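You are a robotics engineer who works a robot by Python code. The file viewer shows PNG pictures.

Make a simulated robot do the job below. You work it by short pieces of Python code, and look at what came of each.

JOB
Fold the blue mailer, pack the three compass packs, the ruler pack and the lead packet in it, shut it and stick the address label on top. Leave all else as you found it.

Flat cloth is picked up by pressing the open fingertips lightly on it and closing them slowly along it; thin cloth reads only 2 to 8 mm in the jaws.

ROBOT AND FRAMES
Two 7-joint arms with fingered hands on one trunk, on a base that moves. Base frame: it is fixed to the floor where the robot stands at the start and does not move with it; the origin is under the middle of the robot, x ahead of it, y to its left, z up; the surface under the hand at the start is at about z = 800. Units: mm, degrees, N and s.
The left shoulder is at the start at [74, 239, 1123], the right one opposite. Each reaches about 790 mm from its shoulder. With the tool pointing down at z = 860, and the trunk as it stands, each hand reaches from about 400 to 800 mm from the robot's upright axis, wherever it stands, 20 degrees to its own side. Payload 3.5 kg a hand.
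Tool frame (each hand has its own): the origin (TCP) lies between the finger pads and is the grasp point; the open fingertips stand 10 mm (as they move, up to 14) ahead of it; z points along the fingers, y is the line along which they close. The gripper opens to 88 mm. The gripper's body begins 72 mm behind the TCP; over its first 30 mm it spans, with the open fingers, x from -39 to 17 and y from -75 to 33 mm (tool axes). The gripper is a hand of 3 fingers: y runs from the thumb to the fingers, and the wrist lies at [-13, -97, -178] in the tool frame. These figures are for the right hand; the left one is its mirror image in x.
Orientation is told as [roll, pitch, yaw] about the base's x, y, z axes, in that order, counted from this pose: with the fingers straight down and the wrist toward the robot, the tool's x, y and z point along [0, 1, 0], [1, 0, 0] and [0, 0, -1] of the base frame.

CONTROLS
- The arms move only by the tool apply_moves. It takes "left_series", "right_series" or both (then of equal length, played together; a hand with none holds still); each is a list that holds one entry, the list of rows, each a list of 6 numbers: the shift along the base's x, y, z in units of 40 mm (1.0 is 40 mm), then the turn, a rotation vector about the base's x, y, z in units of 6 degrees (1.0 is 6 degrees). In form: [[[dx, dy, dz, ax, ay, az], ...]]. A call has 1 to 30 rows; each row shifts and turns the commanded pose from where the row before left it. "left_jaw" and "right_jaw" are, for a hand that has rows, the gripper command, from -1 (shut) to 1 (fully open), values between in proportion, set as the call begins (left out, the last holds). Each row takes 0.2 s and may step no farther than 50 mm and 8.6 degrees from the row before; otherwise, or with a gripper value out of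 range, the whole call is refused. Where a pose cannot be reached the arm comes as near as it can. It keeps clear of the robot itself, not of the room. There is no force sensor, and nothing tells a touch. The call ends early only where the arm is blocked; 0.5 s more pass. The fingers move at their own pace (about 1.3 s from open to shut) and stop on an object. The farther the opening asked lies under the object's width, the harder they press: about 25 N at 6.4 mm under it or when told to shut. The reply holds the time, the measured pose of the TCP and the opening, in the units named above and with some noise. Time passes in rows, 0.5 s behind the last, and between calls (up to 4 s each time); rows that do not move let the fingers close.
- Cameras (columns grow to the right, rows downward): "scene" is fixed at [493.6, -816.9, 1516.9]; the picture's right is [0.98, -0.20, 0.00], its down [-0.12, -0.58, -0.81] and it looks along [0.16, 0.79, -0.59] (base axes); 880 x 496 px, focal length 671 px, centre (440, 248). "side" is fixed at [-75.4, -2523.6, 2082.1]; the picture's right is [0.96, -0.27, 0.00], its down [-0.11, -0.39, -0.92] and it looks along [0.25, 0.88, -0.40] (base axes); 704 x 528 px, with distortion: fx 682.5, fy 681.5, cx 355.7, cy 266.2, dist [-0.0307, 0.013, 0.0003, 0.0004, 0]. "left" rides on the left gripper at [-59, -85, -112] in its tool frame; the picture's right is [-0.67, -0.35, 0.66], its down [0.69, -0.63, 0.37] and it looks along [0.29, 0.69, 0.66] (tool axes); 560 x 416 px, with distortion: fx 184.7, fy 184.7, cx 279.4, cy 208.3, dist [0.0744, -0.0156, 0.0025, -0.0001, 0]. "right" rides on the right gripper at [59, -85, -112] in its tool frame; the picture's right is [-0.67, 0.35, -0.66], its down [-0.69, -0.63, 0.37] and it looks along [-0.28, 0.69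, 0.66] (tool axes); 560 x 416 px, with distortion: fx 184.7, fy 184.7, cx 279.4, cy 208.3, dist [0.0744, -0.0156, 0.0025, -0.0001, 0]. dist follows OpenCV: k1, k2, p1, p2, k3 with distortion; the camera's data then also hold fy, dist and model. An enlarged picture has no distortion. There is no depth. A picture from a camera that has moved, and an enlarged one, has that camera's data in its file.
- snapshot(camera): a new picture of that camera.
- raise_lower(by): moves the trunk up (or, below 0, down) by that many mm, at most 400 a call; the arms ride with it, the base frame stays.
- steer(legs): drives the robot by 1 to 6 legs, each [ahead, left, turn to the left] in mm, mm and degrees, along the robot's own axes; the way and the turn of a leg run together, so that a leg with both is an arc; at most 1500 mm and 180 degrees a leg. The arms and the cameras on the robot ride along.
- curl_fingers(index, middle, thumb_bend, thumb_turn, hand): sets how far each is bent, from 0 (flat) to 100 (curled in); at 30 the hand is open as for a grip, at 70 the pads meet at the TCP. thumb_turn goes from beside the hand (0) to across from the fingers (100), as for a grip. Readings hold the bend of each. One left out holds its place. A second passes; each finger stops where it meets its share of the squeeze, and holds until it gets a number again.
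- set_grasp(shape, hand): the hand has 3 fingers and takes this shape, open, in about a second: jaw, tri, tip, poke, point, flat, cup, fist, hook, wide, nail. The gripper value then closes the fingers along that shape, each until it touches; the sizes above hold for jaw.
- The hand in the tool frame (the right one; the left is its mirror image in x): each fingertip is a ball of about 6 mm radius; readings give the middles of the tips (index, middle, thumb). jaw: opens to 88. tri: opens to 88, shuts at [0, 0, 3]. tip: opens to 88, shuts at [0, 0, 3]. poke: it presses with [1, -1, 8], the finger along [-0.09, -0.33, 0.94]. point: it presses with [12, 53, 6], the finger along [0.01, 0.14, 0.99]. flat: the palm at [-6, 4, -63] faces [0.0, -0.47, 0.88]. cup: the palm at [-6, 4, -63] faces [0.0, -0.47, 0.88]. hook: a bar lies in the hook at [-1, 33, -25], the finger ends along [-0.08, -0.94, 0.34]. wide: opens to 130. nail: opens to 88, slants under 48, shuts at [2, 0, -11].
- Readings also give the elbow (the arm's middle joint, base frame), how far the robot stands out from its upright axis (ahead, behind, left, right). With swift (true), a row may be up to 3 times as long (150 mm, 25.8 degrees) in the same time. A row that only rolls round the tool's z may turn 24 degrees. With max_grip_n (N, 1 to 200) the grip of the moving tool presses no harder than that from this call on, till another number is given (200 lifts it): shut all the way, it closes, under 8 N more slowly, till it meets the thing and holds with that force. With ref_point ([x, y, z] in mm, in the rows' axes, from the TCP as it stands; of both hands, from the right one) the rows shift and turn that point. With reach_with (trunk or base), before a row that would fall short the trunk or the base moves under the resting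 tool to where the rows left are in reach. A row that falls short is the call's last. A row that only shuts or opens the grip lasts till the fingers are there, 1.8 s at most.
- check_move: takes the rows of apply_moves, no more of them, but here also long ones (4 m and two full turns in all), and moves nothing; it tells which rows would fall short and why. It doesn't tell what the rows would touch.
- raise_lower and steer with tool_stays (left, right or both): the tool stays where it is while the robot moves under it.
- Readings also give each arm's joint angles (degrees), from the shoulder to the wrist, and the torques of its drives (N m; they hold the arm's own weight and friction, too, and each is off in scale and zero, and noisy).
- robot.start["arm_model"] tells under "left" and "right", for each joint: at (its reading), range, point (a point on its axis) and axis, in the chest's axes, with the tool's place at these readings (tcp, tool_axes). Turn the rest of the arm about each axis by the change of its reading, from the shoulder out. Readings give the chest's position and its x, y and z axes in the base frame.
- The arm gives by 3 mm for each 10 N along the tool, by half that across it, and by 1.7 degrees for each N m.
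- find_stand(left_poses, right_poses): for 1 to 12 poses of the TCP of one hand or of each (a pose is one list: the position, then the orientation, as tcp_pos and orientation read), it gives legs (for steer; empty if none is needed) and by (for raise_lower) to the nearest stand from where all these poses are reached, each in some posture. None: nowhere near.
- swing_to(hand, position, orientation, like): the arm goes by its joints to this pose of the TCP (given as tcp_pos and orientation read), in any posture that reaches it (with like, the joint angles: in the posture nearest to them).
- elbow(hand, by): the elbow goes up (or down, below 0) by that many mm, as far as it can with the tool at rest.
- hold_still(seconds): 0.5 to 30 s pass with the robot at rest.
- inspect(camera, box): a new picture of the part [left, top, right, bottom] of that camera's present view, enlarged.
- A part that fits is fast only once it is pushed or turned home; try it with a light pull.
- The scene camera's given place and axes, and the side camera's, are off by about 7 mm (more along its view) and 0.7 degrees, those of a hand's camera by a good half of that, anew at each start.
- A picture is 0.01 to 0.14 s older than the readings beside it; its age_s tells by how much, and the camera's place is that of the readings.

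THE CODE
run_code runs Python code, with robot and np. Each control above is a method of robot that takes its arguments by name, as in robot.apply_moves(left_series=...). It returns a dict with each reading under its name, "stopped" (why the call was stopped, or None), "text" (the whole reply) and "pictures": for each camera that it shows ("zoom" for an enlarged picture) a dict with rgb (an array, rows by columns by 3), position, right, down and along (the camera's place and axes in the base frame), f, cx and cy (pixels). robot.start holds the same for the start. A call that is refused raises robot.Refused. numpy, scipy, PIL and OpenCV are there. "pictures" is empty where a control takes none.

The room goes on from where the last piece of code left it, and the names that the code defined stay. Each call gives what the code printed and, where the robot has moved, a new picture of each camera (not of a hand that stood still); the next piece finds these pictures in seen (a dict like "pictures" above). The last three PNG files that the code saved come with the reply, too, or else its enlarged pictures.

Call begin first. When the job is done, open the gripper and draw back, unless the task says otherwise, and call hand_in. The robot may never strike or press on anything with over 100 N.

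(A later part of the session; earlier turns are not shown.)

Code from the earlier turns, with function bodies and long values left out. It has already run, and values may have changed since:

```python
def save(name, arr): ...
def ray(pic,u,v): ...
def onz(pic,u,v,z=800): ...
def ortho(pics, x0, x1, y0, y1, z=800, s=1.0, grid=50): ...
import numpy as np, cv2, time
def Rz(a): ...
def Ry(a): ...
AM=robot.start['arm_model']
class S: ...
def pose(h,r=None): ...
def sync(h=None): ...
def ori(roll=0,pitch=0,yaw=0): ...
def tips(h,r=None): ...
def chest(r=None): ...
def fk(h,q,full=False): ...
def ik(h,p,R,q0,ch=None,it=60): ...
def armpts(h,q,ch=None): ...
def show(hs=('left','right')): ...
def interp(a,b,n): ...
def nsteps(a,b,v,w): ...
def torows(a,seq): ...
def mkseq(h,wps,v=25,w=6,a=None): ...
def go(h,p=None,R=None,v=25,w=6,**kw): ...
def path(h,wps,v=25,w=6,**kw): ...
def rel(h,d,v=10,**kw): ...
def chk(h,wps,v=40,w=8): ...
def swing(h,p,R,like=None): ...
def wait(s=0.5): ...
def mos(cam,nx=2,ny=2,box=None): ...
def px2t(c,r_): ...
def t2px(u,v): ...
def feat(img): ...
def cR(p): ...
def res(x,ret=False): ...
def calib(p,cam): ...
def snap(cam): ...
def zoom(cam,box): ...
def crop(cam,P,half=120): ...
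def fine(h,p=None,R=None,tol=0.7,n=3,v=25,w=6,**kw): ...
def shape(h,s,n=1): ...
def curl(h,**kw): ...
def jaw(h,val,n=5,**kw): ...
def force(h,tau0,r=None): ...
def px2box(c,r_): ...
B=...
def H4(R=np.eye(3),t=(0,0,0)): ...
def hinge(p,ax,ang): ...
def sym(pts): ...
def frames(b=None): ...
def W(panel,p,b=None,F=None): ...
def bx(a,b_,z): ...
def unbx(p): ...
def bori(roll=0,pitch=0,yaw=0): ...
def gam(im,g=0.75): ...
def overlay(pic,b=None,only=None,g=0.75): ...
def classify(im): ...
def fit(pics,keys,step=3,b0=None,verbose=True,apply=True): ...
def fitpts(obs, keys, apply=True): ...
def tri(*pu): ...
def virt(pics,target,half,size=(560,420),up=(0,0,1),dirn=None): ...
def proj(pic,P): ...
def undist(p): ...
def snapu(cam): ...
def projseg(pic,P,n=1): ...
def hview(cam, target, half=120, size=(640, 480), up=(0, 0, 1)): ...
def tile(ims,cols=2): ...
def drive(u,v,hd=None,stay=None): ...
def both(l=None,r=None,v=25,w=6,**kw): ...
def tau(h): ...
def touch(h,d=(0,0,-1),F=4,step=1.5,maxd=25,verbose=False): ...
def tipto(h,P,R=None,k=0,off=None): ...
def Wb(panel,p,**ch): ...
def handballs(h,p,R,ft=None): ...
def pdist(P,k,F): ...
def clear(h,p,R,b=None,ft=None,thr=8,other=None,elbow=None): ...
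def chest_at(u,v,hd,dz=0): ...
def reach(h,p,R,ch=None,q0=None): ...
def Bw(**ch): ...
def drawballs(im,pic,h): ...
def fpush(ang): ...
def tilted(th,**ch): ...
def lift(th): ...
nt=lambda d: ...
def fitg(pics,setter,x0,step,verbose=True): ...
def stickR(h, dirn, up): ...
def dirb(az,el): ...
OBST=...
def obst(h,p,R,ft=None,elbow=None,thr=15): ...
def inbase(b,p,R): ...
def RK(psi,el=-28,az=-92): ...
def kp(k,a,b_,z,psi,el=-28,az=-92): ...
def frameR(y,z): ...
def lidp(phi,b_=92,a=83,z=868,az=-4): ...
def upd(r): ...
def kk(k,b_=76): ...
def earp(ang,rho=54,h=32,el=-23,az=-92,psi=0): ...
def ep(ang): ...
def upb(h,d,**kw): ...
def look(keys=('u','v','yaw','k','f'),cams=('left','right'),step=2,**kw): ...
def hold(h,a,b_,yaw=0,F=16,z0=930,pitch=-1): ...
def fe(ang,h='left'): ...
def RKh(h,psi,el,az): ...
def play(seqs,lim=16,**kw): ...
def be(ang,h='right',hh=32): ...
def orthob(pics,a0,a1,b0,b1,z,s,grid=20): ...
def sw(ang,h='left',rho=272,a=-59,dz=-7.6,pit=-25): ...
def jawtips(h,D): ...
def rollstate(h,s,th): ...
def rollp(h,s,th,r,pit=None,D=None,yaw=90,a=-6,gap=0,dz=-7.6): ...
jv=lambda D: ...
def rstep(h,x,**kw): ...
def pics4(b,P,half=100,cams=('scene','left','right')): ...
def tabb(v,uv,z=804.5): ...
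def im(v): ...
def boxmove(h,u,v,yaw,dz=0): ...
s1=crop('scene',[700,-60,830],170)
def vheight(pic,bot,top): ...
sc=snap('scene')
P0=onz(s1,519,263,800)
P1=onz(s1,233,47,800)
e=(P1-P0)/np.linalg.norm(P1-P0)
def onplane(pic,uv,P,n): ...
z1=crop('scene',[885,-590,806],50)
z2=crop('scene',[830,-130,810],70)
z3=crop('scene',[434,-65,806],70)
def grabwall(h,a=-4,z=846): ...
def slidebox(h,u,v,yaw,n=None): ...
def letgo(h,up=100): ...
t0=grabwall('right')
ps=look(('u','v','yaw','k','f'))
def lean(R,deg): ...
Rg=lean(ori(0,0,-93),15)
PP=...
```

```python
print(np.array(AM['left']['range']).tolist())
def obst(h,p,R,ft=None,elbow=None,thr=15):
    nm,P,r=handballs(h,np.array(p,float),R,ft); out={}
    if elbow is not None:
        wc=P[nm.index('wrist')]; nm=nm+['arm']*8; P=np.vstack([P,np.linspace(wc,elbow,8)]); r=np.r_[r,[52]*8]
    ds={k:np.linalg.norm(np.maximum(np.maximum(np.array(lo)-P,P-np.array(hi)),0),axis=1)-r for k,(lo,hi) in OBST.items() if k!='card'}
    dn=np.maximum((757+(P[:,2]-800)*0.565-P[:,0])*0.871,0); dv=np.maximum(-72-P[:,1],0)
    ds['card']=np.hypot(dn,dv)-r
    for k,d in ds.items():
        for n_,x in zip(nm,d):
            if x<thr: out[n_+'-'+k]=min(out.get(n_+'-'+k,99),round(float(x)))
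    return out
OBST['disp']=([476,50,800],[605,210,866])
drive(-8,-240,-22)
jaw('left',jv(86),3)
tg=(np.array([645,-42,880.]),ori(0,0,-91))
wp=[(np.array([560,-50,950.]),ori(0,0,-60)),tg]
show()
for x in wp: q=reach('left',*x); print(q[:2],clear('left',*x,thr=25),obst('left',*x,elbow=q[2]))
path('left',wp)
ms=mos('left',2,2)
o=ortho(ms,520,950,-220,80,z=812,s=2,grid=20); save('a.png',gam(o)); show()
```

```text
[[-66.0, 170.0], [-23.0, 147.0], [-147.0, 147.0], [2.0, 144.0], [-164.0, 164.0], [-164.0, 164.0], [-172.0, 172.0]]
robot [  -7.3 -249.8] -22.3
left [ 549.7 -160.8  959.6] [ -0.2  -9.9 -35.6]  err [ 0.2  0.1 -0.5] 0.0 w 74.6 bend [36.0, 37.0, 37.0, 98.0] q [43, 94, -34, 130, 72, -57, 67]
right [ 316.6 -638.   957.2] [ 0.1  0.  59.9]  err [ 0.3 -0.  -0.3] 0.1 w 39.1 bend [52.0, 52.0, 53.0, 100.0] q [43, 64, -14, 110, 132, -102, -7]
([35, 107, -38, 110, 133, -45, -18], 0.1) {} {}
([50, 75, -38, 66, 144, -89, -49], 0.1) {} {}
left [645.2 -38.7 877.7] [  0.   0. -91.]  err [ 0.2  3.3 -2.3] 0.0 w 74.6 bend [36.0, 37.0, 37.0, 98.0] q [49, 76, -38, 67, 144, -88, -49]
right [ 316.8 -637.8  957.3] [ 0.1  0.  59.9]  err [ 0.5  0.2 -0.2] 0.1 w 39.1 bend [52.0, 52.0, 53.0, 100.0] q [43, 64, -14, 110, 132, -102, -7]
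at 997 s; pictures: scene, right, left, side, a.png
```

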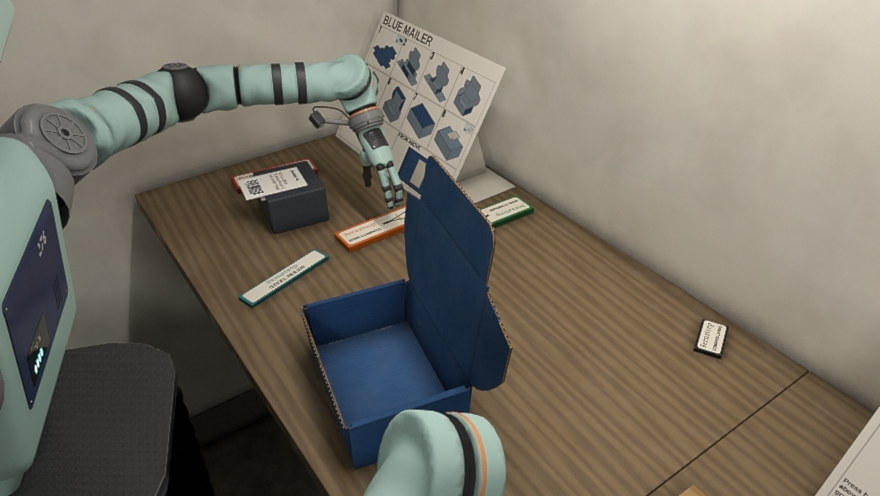

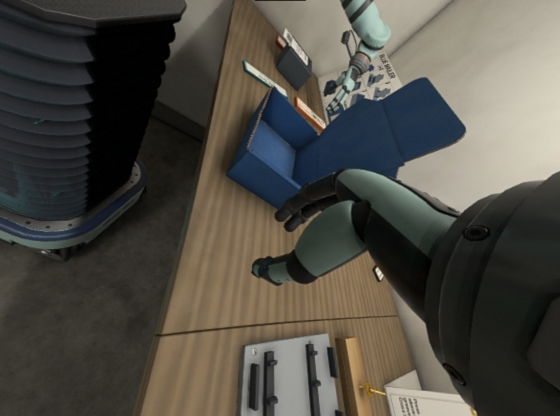

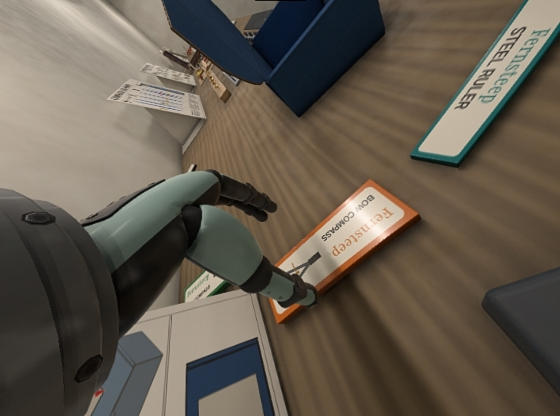

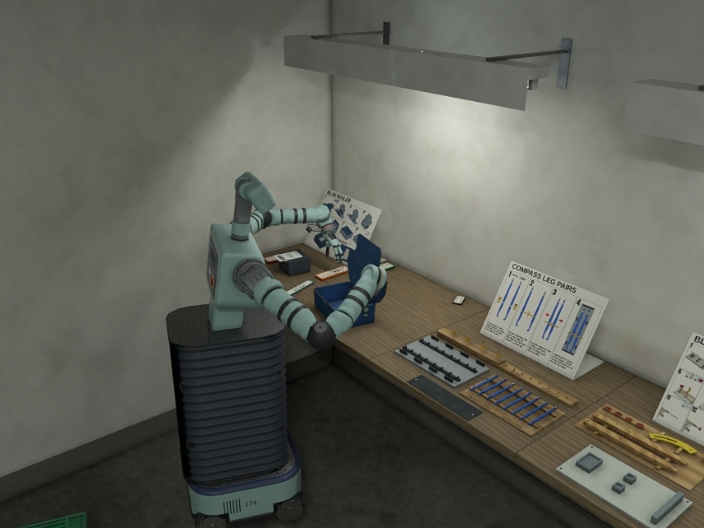

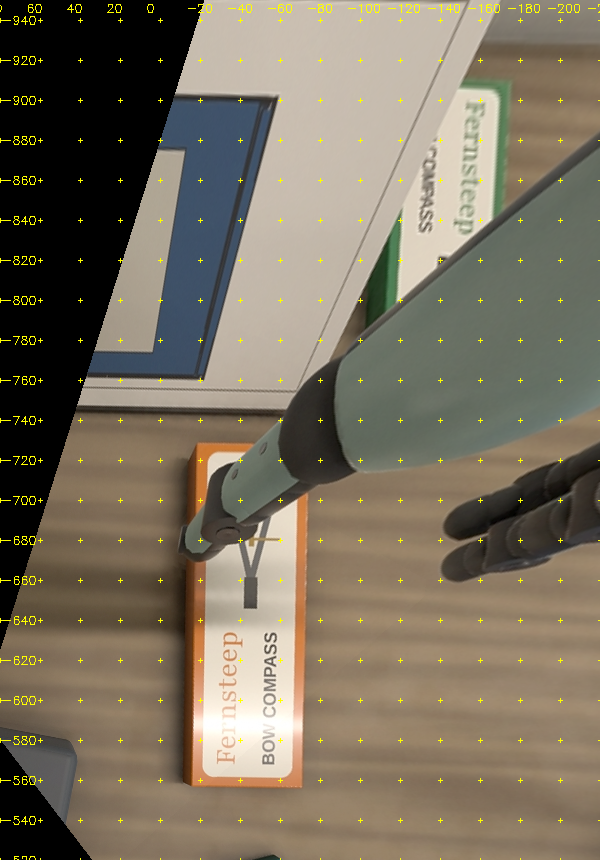

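```python
h='left'
print(S.r['left_fingertips'])
fine(h,[643,-43.5,830],ori(0,0,-90.8),v=15); fine(h,[643,-43.5,816],v=6)
touch(h,F=2.5,step=1.2,maxd=10,verbose=True)
print(tips(h))
rel(h,[0,0,2.0]); t0=tau(h)
jaw(h,-1,8,max_grip_n=12); print(S.r['left_grip_width'],force(h,t0),tips(h))
rel(h,[0,0,25],v=6); print(S.r['left_grip_width'],force(h,t0))
v=hview('left',pose(h)[0],80); save('a.png',tile([gam(v['rgb']),crop('scene',pose(h)[0],80)['rgb']]))
```

```text
[[-5.2, 42.1, 3.1], [8.4, 43.2, 4.0], [0.5, -44.3, 1.8]]
2.4 [641.7 -42.5 812.5] [-0.3 -0.3  0.3]
3.6 [641.7 -42.8 812.5] [-0.8 -0.1  0.8]
4.8 [642.7 -43.6 810.3] [-1.  -0.4  0.7]
6.0 [642.5 -42.4 810.4] [-0.2 -0.1  2.7]
touch left went 6.0 at [642.5 -42.4 810.4] F [-0.2 -0.1  2.7]
[[636.9 -84.4 807.4]
 [650.8 -85.8 807. ]
 [643.5   1.9 808.5]]
49.9 [-0.1  0.1 -0.2] [[637.4 -72.3 807.7]
 [651.2 -74.2 807.1]
 [643.5  -9.7 808.9]]
49.9 [ 0.2 -0.3 -1.4]
at 1009 s; pictures: scene, left, side, a.png
```

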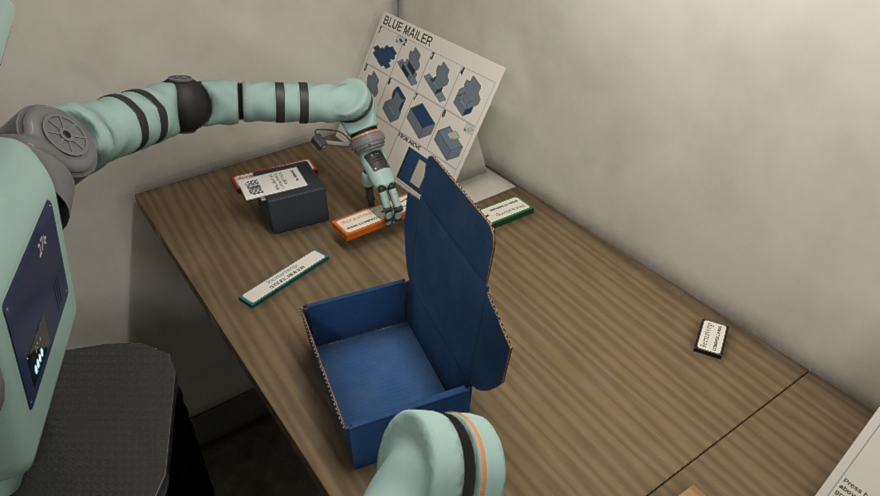

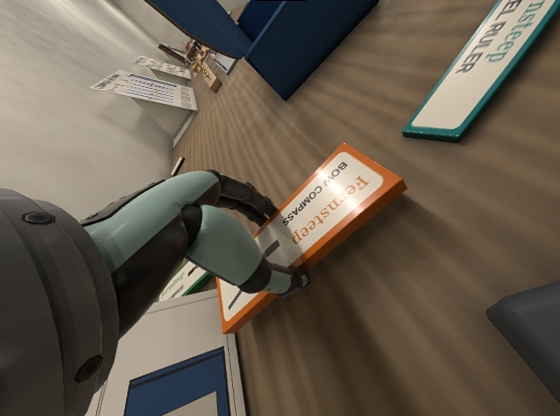

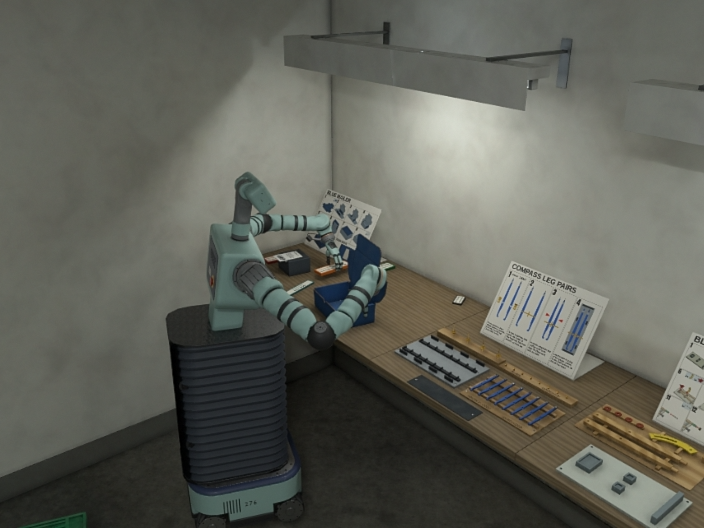

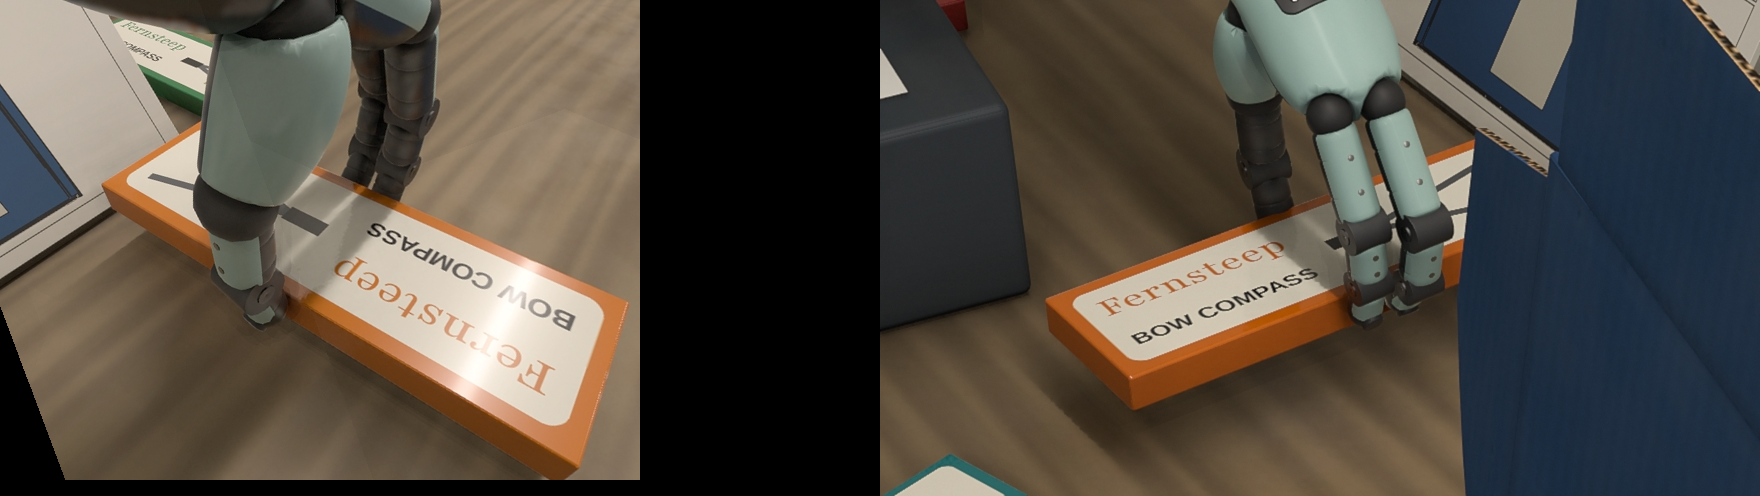

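```python
def itembox(pic,c,R,L,Wd,z0,z1,im=None,col=(0,255,0)):
    im=overlay(pic) if im is None else im
    for z in (z0,z1):
        P=np.array([[sx*L/2,sy*Wd/2,0] for sx,sy in((1,1),(1,-1),(-1,-1),(-1,1))])@R.T+np.array([c[0],c[1],z])
        cv2.polylines(im,[np.round(projseg(pic,P)*8).astype(np.int32)],True,col,1,cv2.LINE_AA,3)
    return im
wp=[(np.array([630,-50,915.]),None),(np.array([500,-100,915.]),ori(0,0,-70)),(bx(-25,130,915),bori(0,0,-25)),(bx(0,0,915),bori())]
q0=S.r['left_joint angles']
for p,R in wp:
    R=S.cmd[h][1] if R is None else R; q=reach(h,p,R,q0=q0); q0=q[0]; print(q[:2],clear(h,p,R,thr=25,other=S.cmd['right'],elbow=q[2]),obst(h,p,R,elbow=q[2]))
print(chk(h,wp)[:200])
path(h,wp,v=20,w=5)
show(); ps=look(('u','v','yaw','k','f'))
p,R=pose(h)
save('a.png',tile([itembox(x,p,R,172,55,p[2]-11,p[2]+1) for x in ps]))
```

```text
([50, 80, -38, 74, 146, -87, -44], 0.2) {} {}
([32, 105, -36, 122, 120, -40, -14], 0.1) {} {}
([55, 72, -47, 139, 75, -90, 88], 0.0) {'idxT-sL': 23, 'midT-sL': 23, 'idxT-pL': 23, 'midT-pL': 23, 'idxT-iL': 23} {}
([77, 40, -64, 120, 87, -129, 141], 0.0) {} {}
every row is in reach
left fingertips at the last pose, as now bent (base frame): [[589.0, -158.0, 911.0], [587.0, -144.0, 911.0], [526.0, -164.0, 912.0]]
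left [ 444.2 -373.1  914.5] [  0.1  -0.1 -14.6]  err [ 0.1 -0.2 -0.5] 0.2 w 49.6 bend [47.0, 47.0, 48.0, 100.0] q [79, 41, -67, 121, 87, -126, 141]
right [ 316.2 -637.6  955.6] [ 0.1 -0.1 59.9]  err [-0.1  0.4 -1.9] 0.0 w 39.1 bend [52.0, 52.0, 53.0, 100.0] q [42, 64, -15, 110, 132, -102, -7]
fit {'u': 444.3, 'v': -373.1, 'yaw': -14.5, 'k': 86.4, 'f': 83.9} 24633
at 1015 s; pictures: scene, left, side, a.png
```

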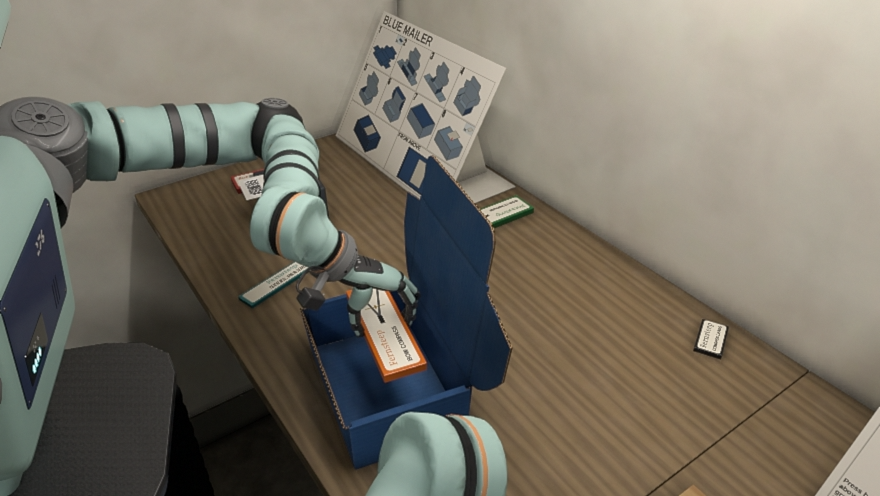

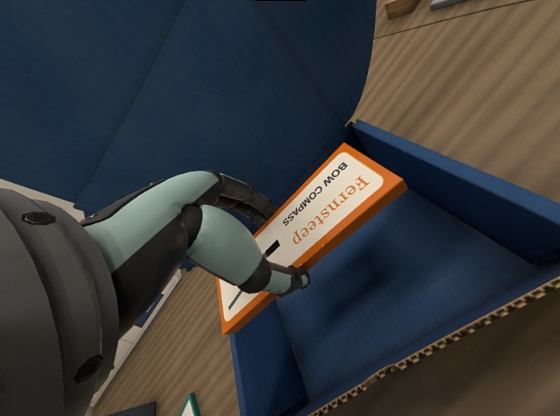

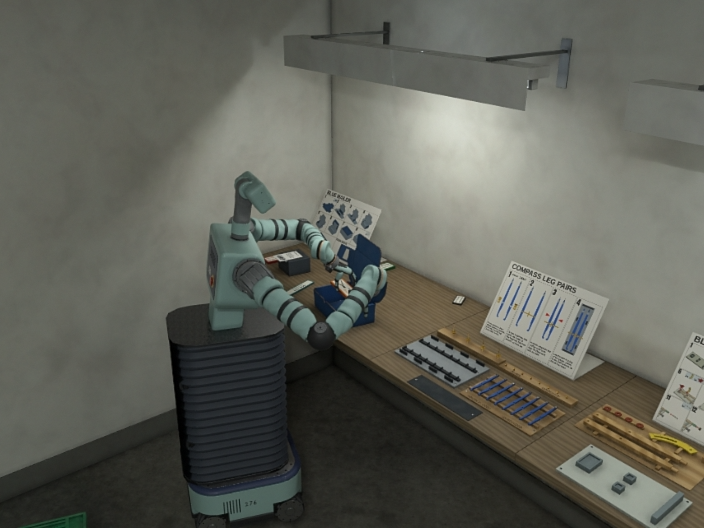

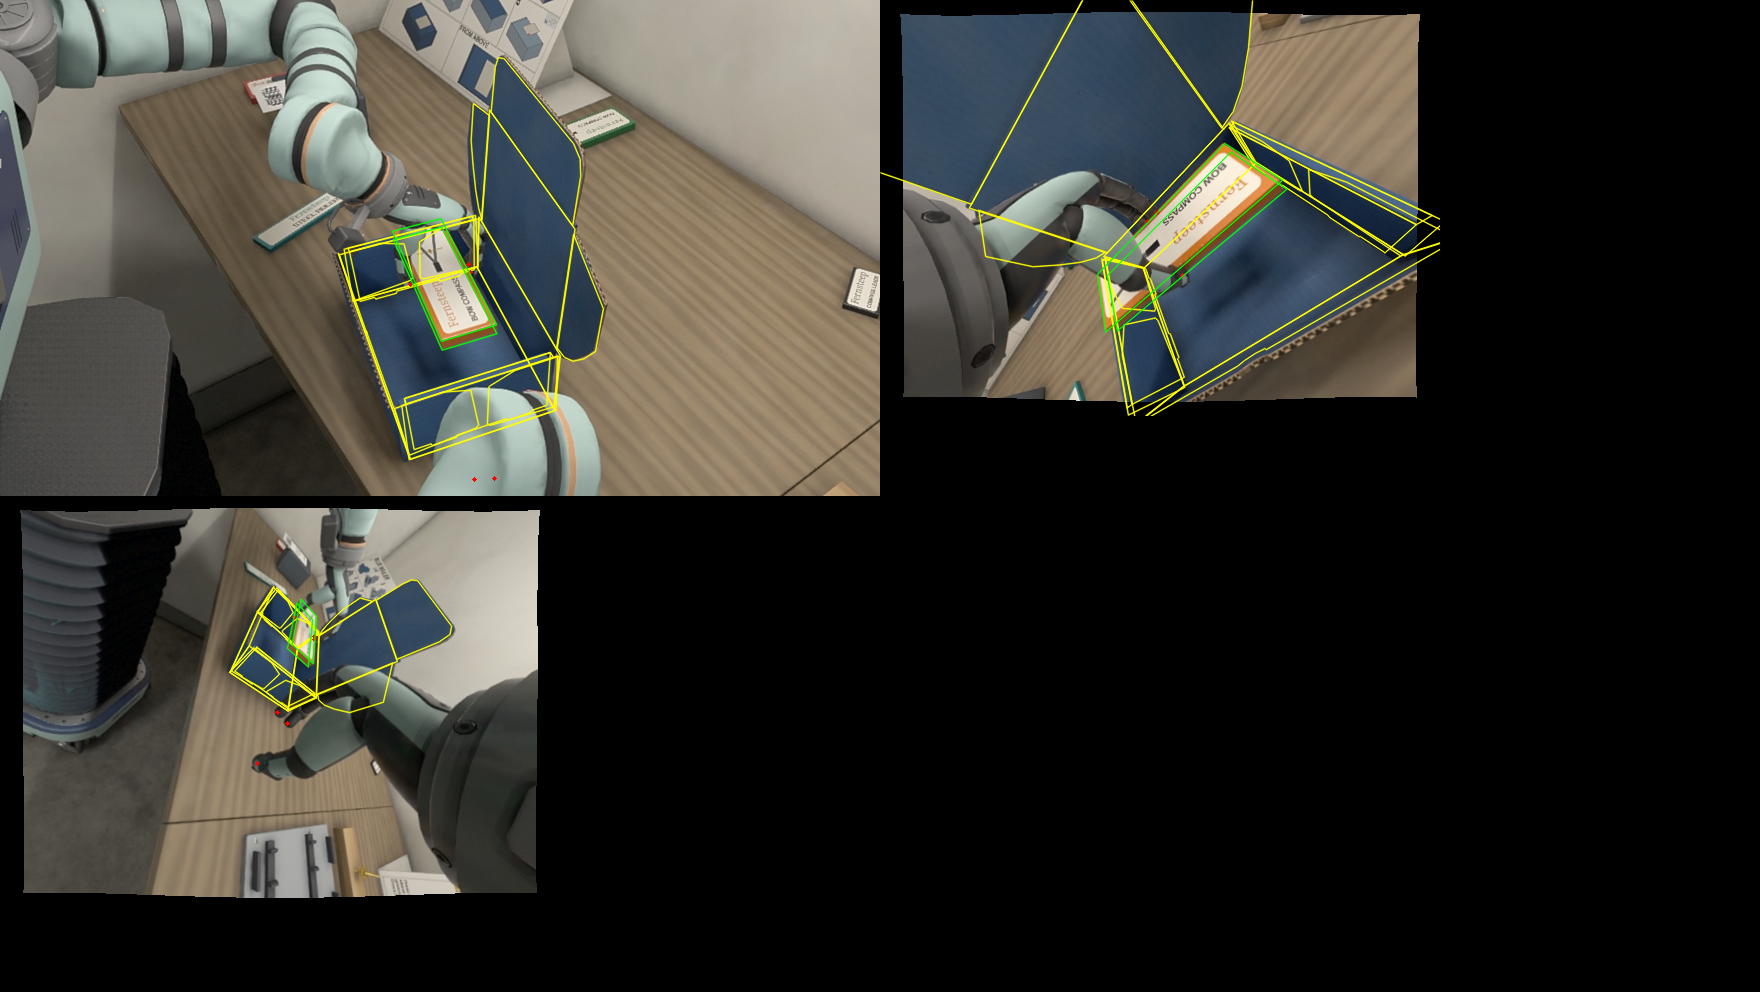

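```python
def setdown(h,p,R,zc,D,F=2.5,up=915):
    go(h,[p[0],p[1],S.cmd[h][0][2]],R,v=12); go(h,[p[0],p[1],zc+20],R,v=14); fine(h,[p[0],p[1],zc+5],R,v=6)
    touch(h,F=F,step=1.2,maxd=11)
    jaw(h,jv(D),5); print([unbx(x).round(0) for x in tips(h)])
    rel(h,[0,0,20],v=7); go(h,[S.cmd[h][0][0],S.cmd[h][0][1],up],None,v=20)
print(clear(h,bx(14,0,815),bori(),ft=[[-5,38,3],[9,38,3],[0,-38,2]],thr=14))
setdown(h,bx(14,0,0),bori(),814.5,76)
ms=mos('left',2,2); save('a.png',orthob(ms,-100,100,-130,130,815,3))
```

```text
{'idx-base': 13, 'idxT-base': 3, 'mid-base': 14, 'midT-base': 3, 'thbT-base': 4, 'idx-k': 11, 'mid-k': 5, 'idxT-table': 6, 'midT-table': 6, 'thbT-table': 7}
touch left went 8.4 at [ 456.6 -376.4  813.3] F [ 3.2 -1.6  3.4]
[array([ 50.,  -7., 809.]), array([ 52.,   7., 810.]), array([-26.,  -2., 810.])]
at 1028 s; pictures: scene, left, side, a.png
```

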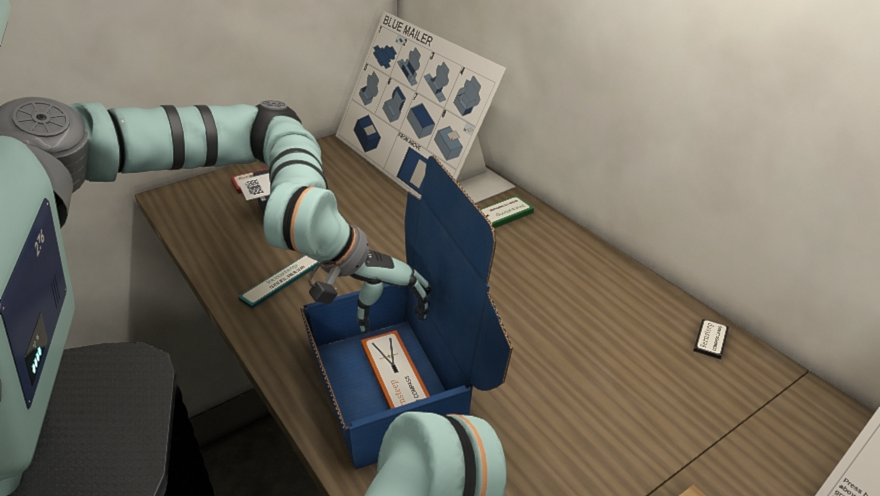

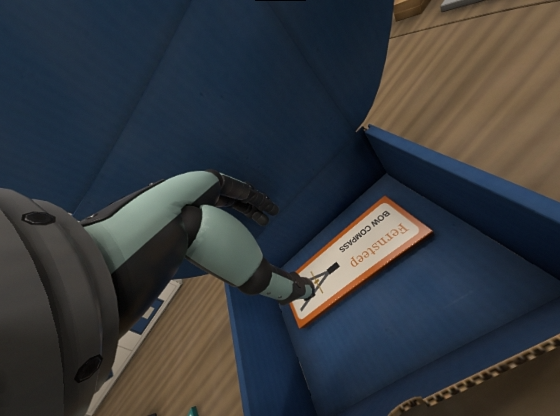

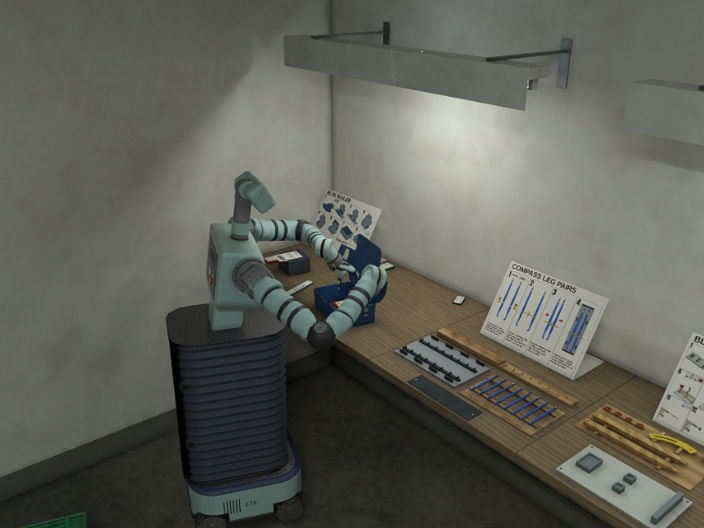

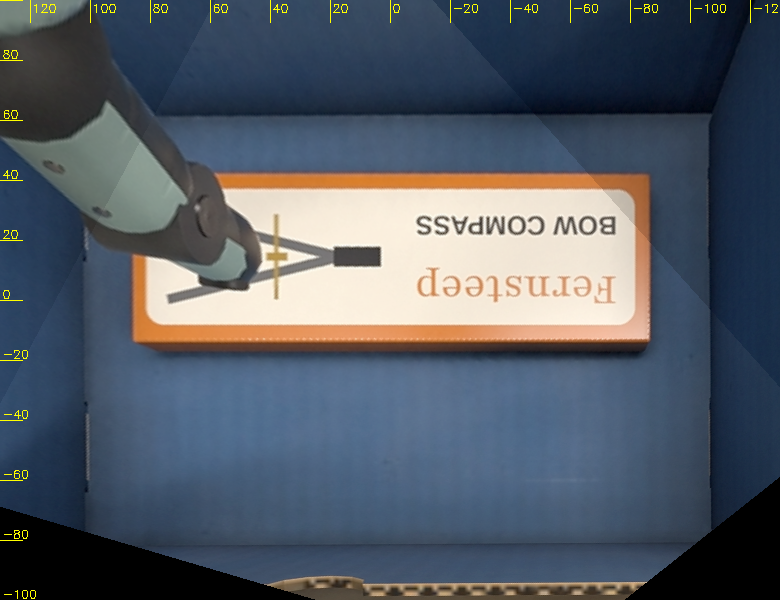

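```python
c=bx(-5.5,0.5,0); B.update(u=round(c[0],1),v=round(c[1],1)); OBST.pop('orange')
wp=[(bx(-15,0,920),None),(bx(-20,130,920),bori(0,0,-25)),(np.array([500,-100,915.]),ori(0,0,-70)),(np.array([620,-95,900.]),ori(0,0,-90))]
path(h,wp,v=25,w=6); jaw(h,jv(86),2)
drive(0,-255,-31)
show()
for u in [700,740,765]:
  for z in [860,812]:
    for ln in [10,15]:
        p=np.array([u,-135,z]);R=lean(ori(0,0,-93),ln); q=reach(h,p,R); print(u,z,ln,q[:2],clear(h,p,R,thr=25,elbow=q[2]),obst(h,p,R,elbow=q[2],thr=30))
```

```text
robot [   0.2 -253.1] -31.2
left [ 641.5 -199.1  898.9] [  0.    0.2 -99. ]  err [0. 0. 0.] 0.0 w 74.8 bend [36.0, 36.0, 37.0, 98.0] q [48, 77, -35, 82, 138, -83, -37]
right [ 260.2 -687.6  957. ] [ 0.2  0.  51.1]  err [0. 0. 0.] 0.0 w 39.1 bend [52.0, 52.0, 53.0, 100.0] q [43, 64, -14, 110, 132, -102, -7]
700 860 10 ([40, 75, -30, 71, 132, -74, -53], 0.0) {} {}
700 860 15 ([36, 77, -28, 77, 127, -66, -55], 0.0) {} {}
700 812 10 ([38, 71, -30, 67, 129, -70, -59], 0.0) {'idx-table': 11, 'idxT-table': 0, 'mid-table': 14, 'midT-table': 3, 'thb-table': 17, 'thbT-table': 5} {}
700 812 15 ([34, 72, -28, 73, 124, -63, -60], 0.1) {'idx-table': 10, 'idxT-table': 0, 'mid-table': 15, 'midT-table': 4, 'thb-table': 17, 'thbT-table': 5} {}
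740 860 10 ([50, 69, -32, 55, 132, -82, -58], 0.1) {} {}
740 860 15 ([45, 71, -30, 62, 128, -74, -60], 0.1) {} {}
740 812 10 ([48, 64, -32, 49, 130, -79, -64], 0.0) {'idx-table': 11, 'idxT-table': 0, 'mid-table': 14, 'midT-table': 3, 'thb-table': 17, 'thbT-table': 5} {'thb-card': 22, 'thbT-card': 20}
740 812 15 ([43, 66, -30, 57, 126, -71, -65], 0.3) {'idx-table': 10, 'idxT-table': 0, 'mid-table': 15, 'midT-table': 4, 'thb-table': 17, 'thbT-table': 5} {'thb-card': 23, 'thbT-card': 20}
765 860 10 ([58, 63, -33, 40, 132, -87, -63], 0.2) {} {'thb-card': 24, 'thbT-card': 21}
765 860 15 ([52, 66, -31, 49, 128, -80, -64], 0.0) {} {'thb-card': 25, 'thbT-card': 21}
765 812 10 ([57, 58, -33, 31, 130, -85, -71], 0.1) {'idx-table': 11, 'idxT-table': 0, 'mid-table': 14, 'midT-table': 3, 'thb-table': 17, 'thbT-table': 5} {'thb-card': 6, 'thbT-card': 12, 'ring-card': 21}
765 812 15 ([51, 61, -30, 43, 127, -77, -70], 0.1) {'idx-table': 10, 'idxT-table': 0, 'mid-table': 15, 'midT-table': 4, 'thb-table': 17, 'thbT-table': 5} {'thb-card': 6, 'thbT-card': 12}
at 1035 s; pictures: scene, right, left, side
```

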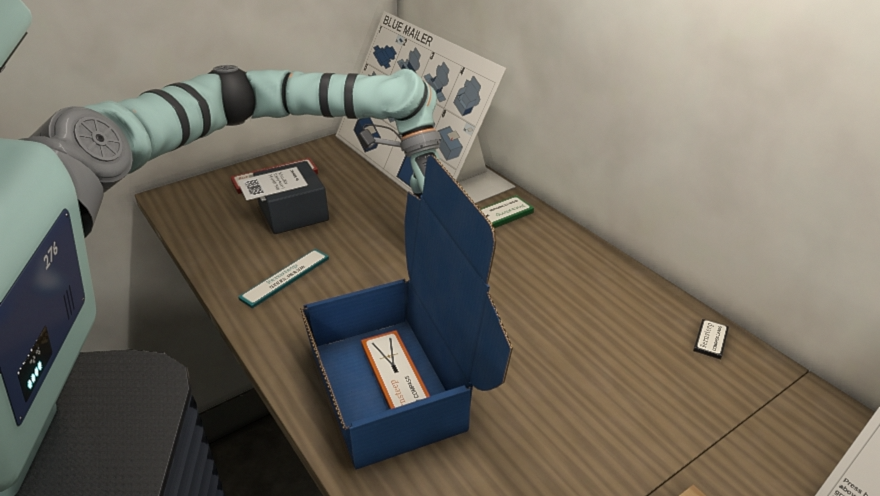

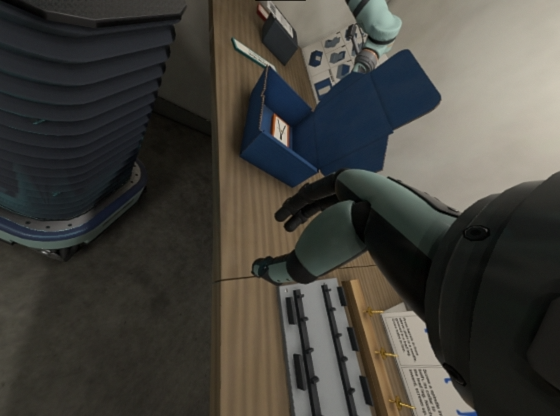

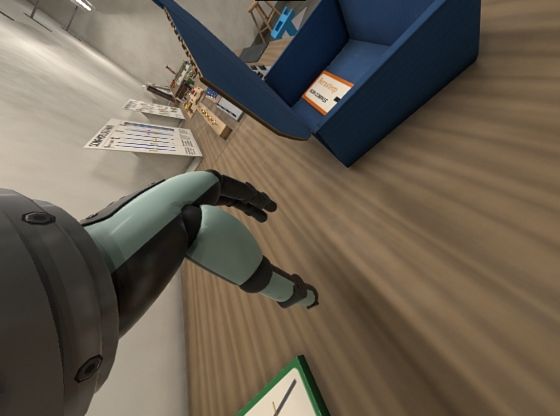

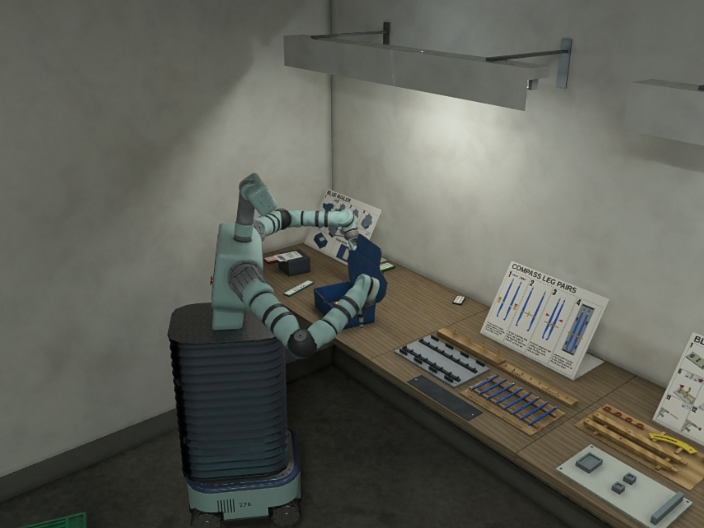

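```python
Rg=lean(ori(0,0,-93),10)
go(h,[700,-150,880],Rg,v=20); fine(h,[750,-135,850],Rg,v=15)
ms=mos('left',2,2)
o=ortho(ms,700,950,-220,-30,z=811.5,s=3,grid=20); save('a.png',gam(o)); show()
```

```text
left [ 750.3 -135.6  851.4] [  9.9   0.7 -92.7]  err [-0.2  0.2  2.3] 0.3 w 74.8 bend [36.0, 36.0, 37.0, 98.0] q [51, 66, -31, 50, 131, -83, -59]
right [ 259.8 -686.2  957.7] [ 0.1  0.  51.1]  err [-0.5  1.4  0.7] 0.1 w 39.1 bend [52.0, 52.0, 53.0, 100.0] q [43, 64, -14, 110, 132, -102, -7]
at 1040 s; pictures: scene, left, side, a.png
```

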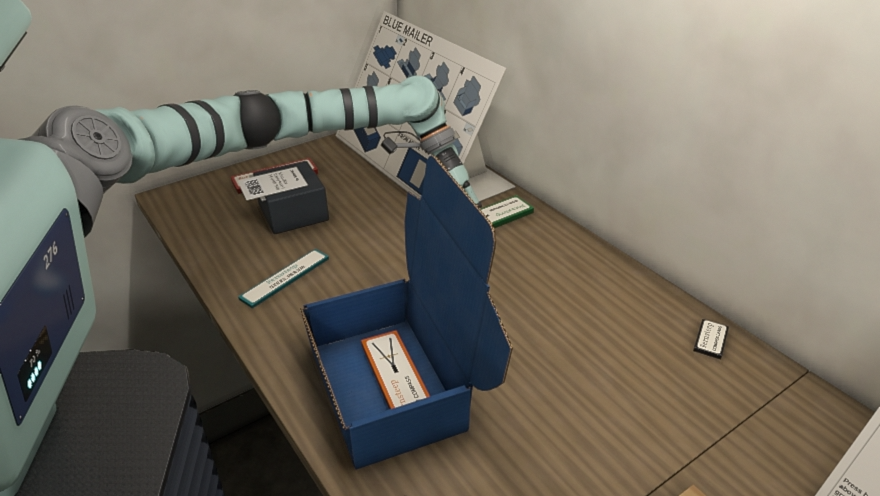

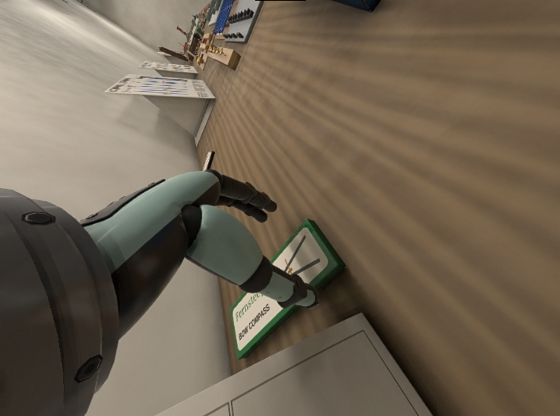

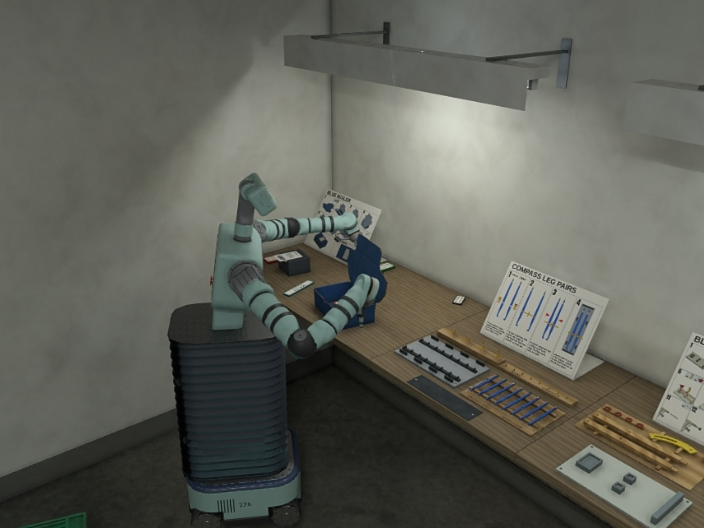

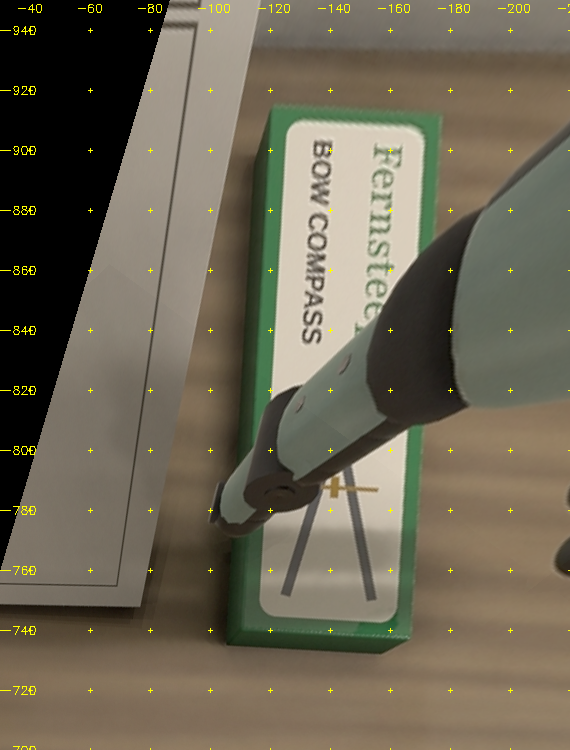

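```python
jaw(h,jv(80),3)
fine(h,[753,-139,828],Rg,v=10); fine(h,[753,-139,816],v=6)
touch(h,F=2.5,step=1.2,maxd=10); rel(h,[0,0,2.0]); t0=tau(h)
jaw(h,-1,8,max_grip_n=10); print(S.r['left_grip_width'],force(h,t0),tips(h))
d=Rz(-3.3)@np.array([-115,0,0.]); rel(h,d,v=8); print(force(h,t0),pose(h)[0])
jaw(h,jv(84),5); rel(h,[0,0,35],v=10)
fine(h,[700,-136,860],ori(0,0,-93),v=15)
ms=mos('left',2,2)
o=ortho(ms,580,850,-220,-30,z=811.5,s=3,grid=20); save('a.png',gam(o)); show()
```

```text
touch left went 7.2 at [ 753.2 -139.1  810. ] F [0.5 0.2 3. ]
50.8 [ 0.3  0.1 -0.3] [[ 746.6 -170.   807.9]
 [ 759.9 -170.8  810. ]
 [ 754.6 -107.   809.4]]
[-0.2 -2.8 -2.7] [ 636.9 -132.   811.1]
left [ 700.  -134.5  860. ] [  0.    0.2 -93.1]  err [0.4 3.2 0.9] 0.2 w 72.1 bend [38.0, 38.0, 37.0, 98.0] q [47, 71, -33, 60, 139, -88, -47]
right [ 259.3 -687.7  957.3] [ 0.1  0.  51.1]  err [-0.9 -0.1  0.3] 0.1 w 39.1 bend [52.0, 52.0, 53.0, 100.0] q [43, 64, -14, 110, 132, -102, -7]
at 1061 s; pictures: scene, left, side, a.png
```

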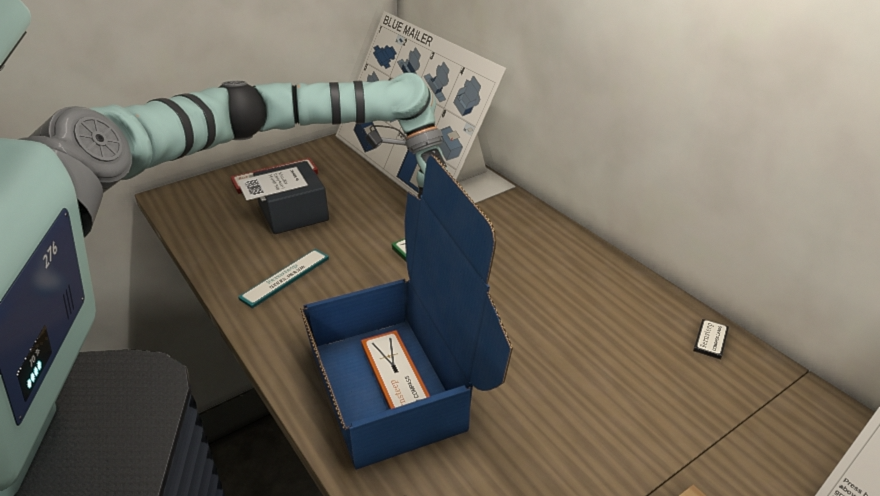

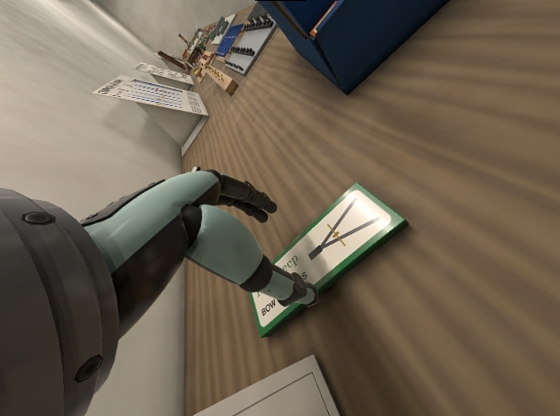

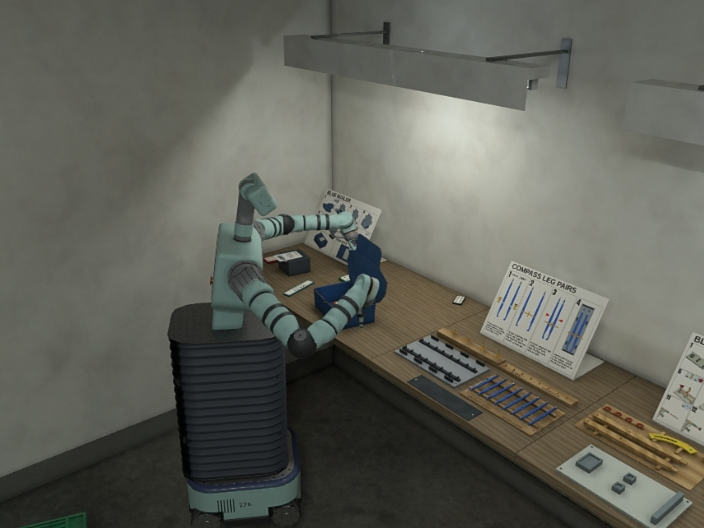

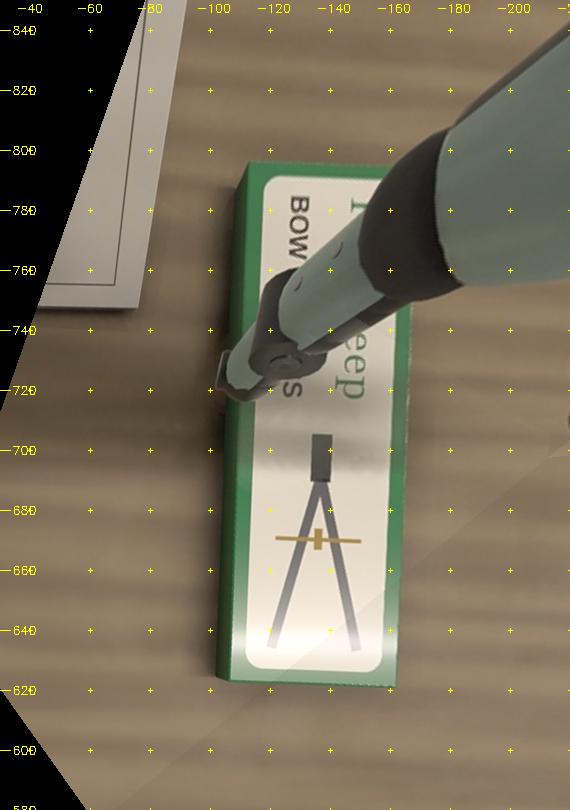

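```python
def pick(h,p,R,n=12,F=2.5,zc=810.5,back=2.0):
    fine(h,[p[0],p[1],zc+20],R,v=15); fine(h,[p[0],p[1],zc+5.5],v=6)
    touch(h,F=F,step=1.2,maxd=10); rel(h,[0,0,back]); t=tau(h)
    jaw(h,-1,8,max_grip_n=n); print('w',S.r[h+'_grip_width'],force(h,t),tips(h).round(0).tolist())
    rel(h,[0,0,22],v=6); print('w',S.r[h+'_grip_width'],force(h,t))
print(obst(h,[708.5,-136,811],ori(0,0,-92),thr=30))
pick(h,[708.5,-136],ori(0,0,-92))
path(h,[(np.array([640,-115,850.]),None),(np.array([600,-80,915.]),None),(np.array([500,-100,915.]),ori(0,0,-70))],v=20,w=5)
drive(-8,-245,-21,stay='left')
wp=[(bx(-20,130,915),bori(0,0,-25)),(bx(5,0,915),bori())]
print(chk(h,wp)[:100]); show()
path(h,wp,v=20,w=5)
ms=mos('left',2,2); p,R=pose(h); print(unbx(p))
save('a.png',tile([orthob(ms,-100,100,-130,130,803.2,3),orthob(ms,-100,100,-130,130,p[2]+1,3)]))
```

```text
{}
touch left went 7.2 at [ 710.2 -135.6  809.6] F [-0.7  0.3  3.7]
w 52.3 [ 0.7  0.2 -0.7] [[704.0, -164.0, 807.0], [719.0, -167.0, 807.0], [711.0, -102.0, 806.0]]
w 52.3 [ 0.6 -0.4 -1.8]
robot [ -12.6 -242.3] -21.3
every row is in reach
left fingertips at the last pose, as now bent (base frame): [[587.0, -159.0, 9
left [497.1 -99.  916.5] [  0.2  -0.2 -69.8]  err [0. 0. 0.] 0.0 w 49.8 bend [49.0, 48.0, 46.0, 99.0] q [30, 101, -31, 122, 118, -44, -10]
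right [ 321.5 -626.5  956.7] [ 0.1 -0.1 61.2]  err [0. 0. 0.] 0.0 w 39.1 bend [52.0, 52.0, 53.0, 100.0] q [43, 64, -14, 110, 133, -102, -7]
[  7.4  -1.9 916. ]
at 1082 s; pictures: scene, right, left, side, a.png
```

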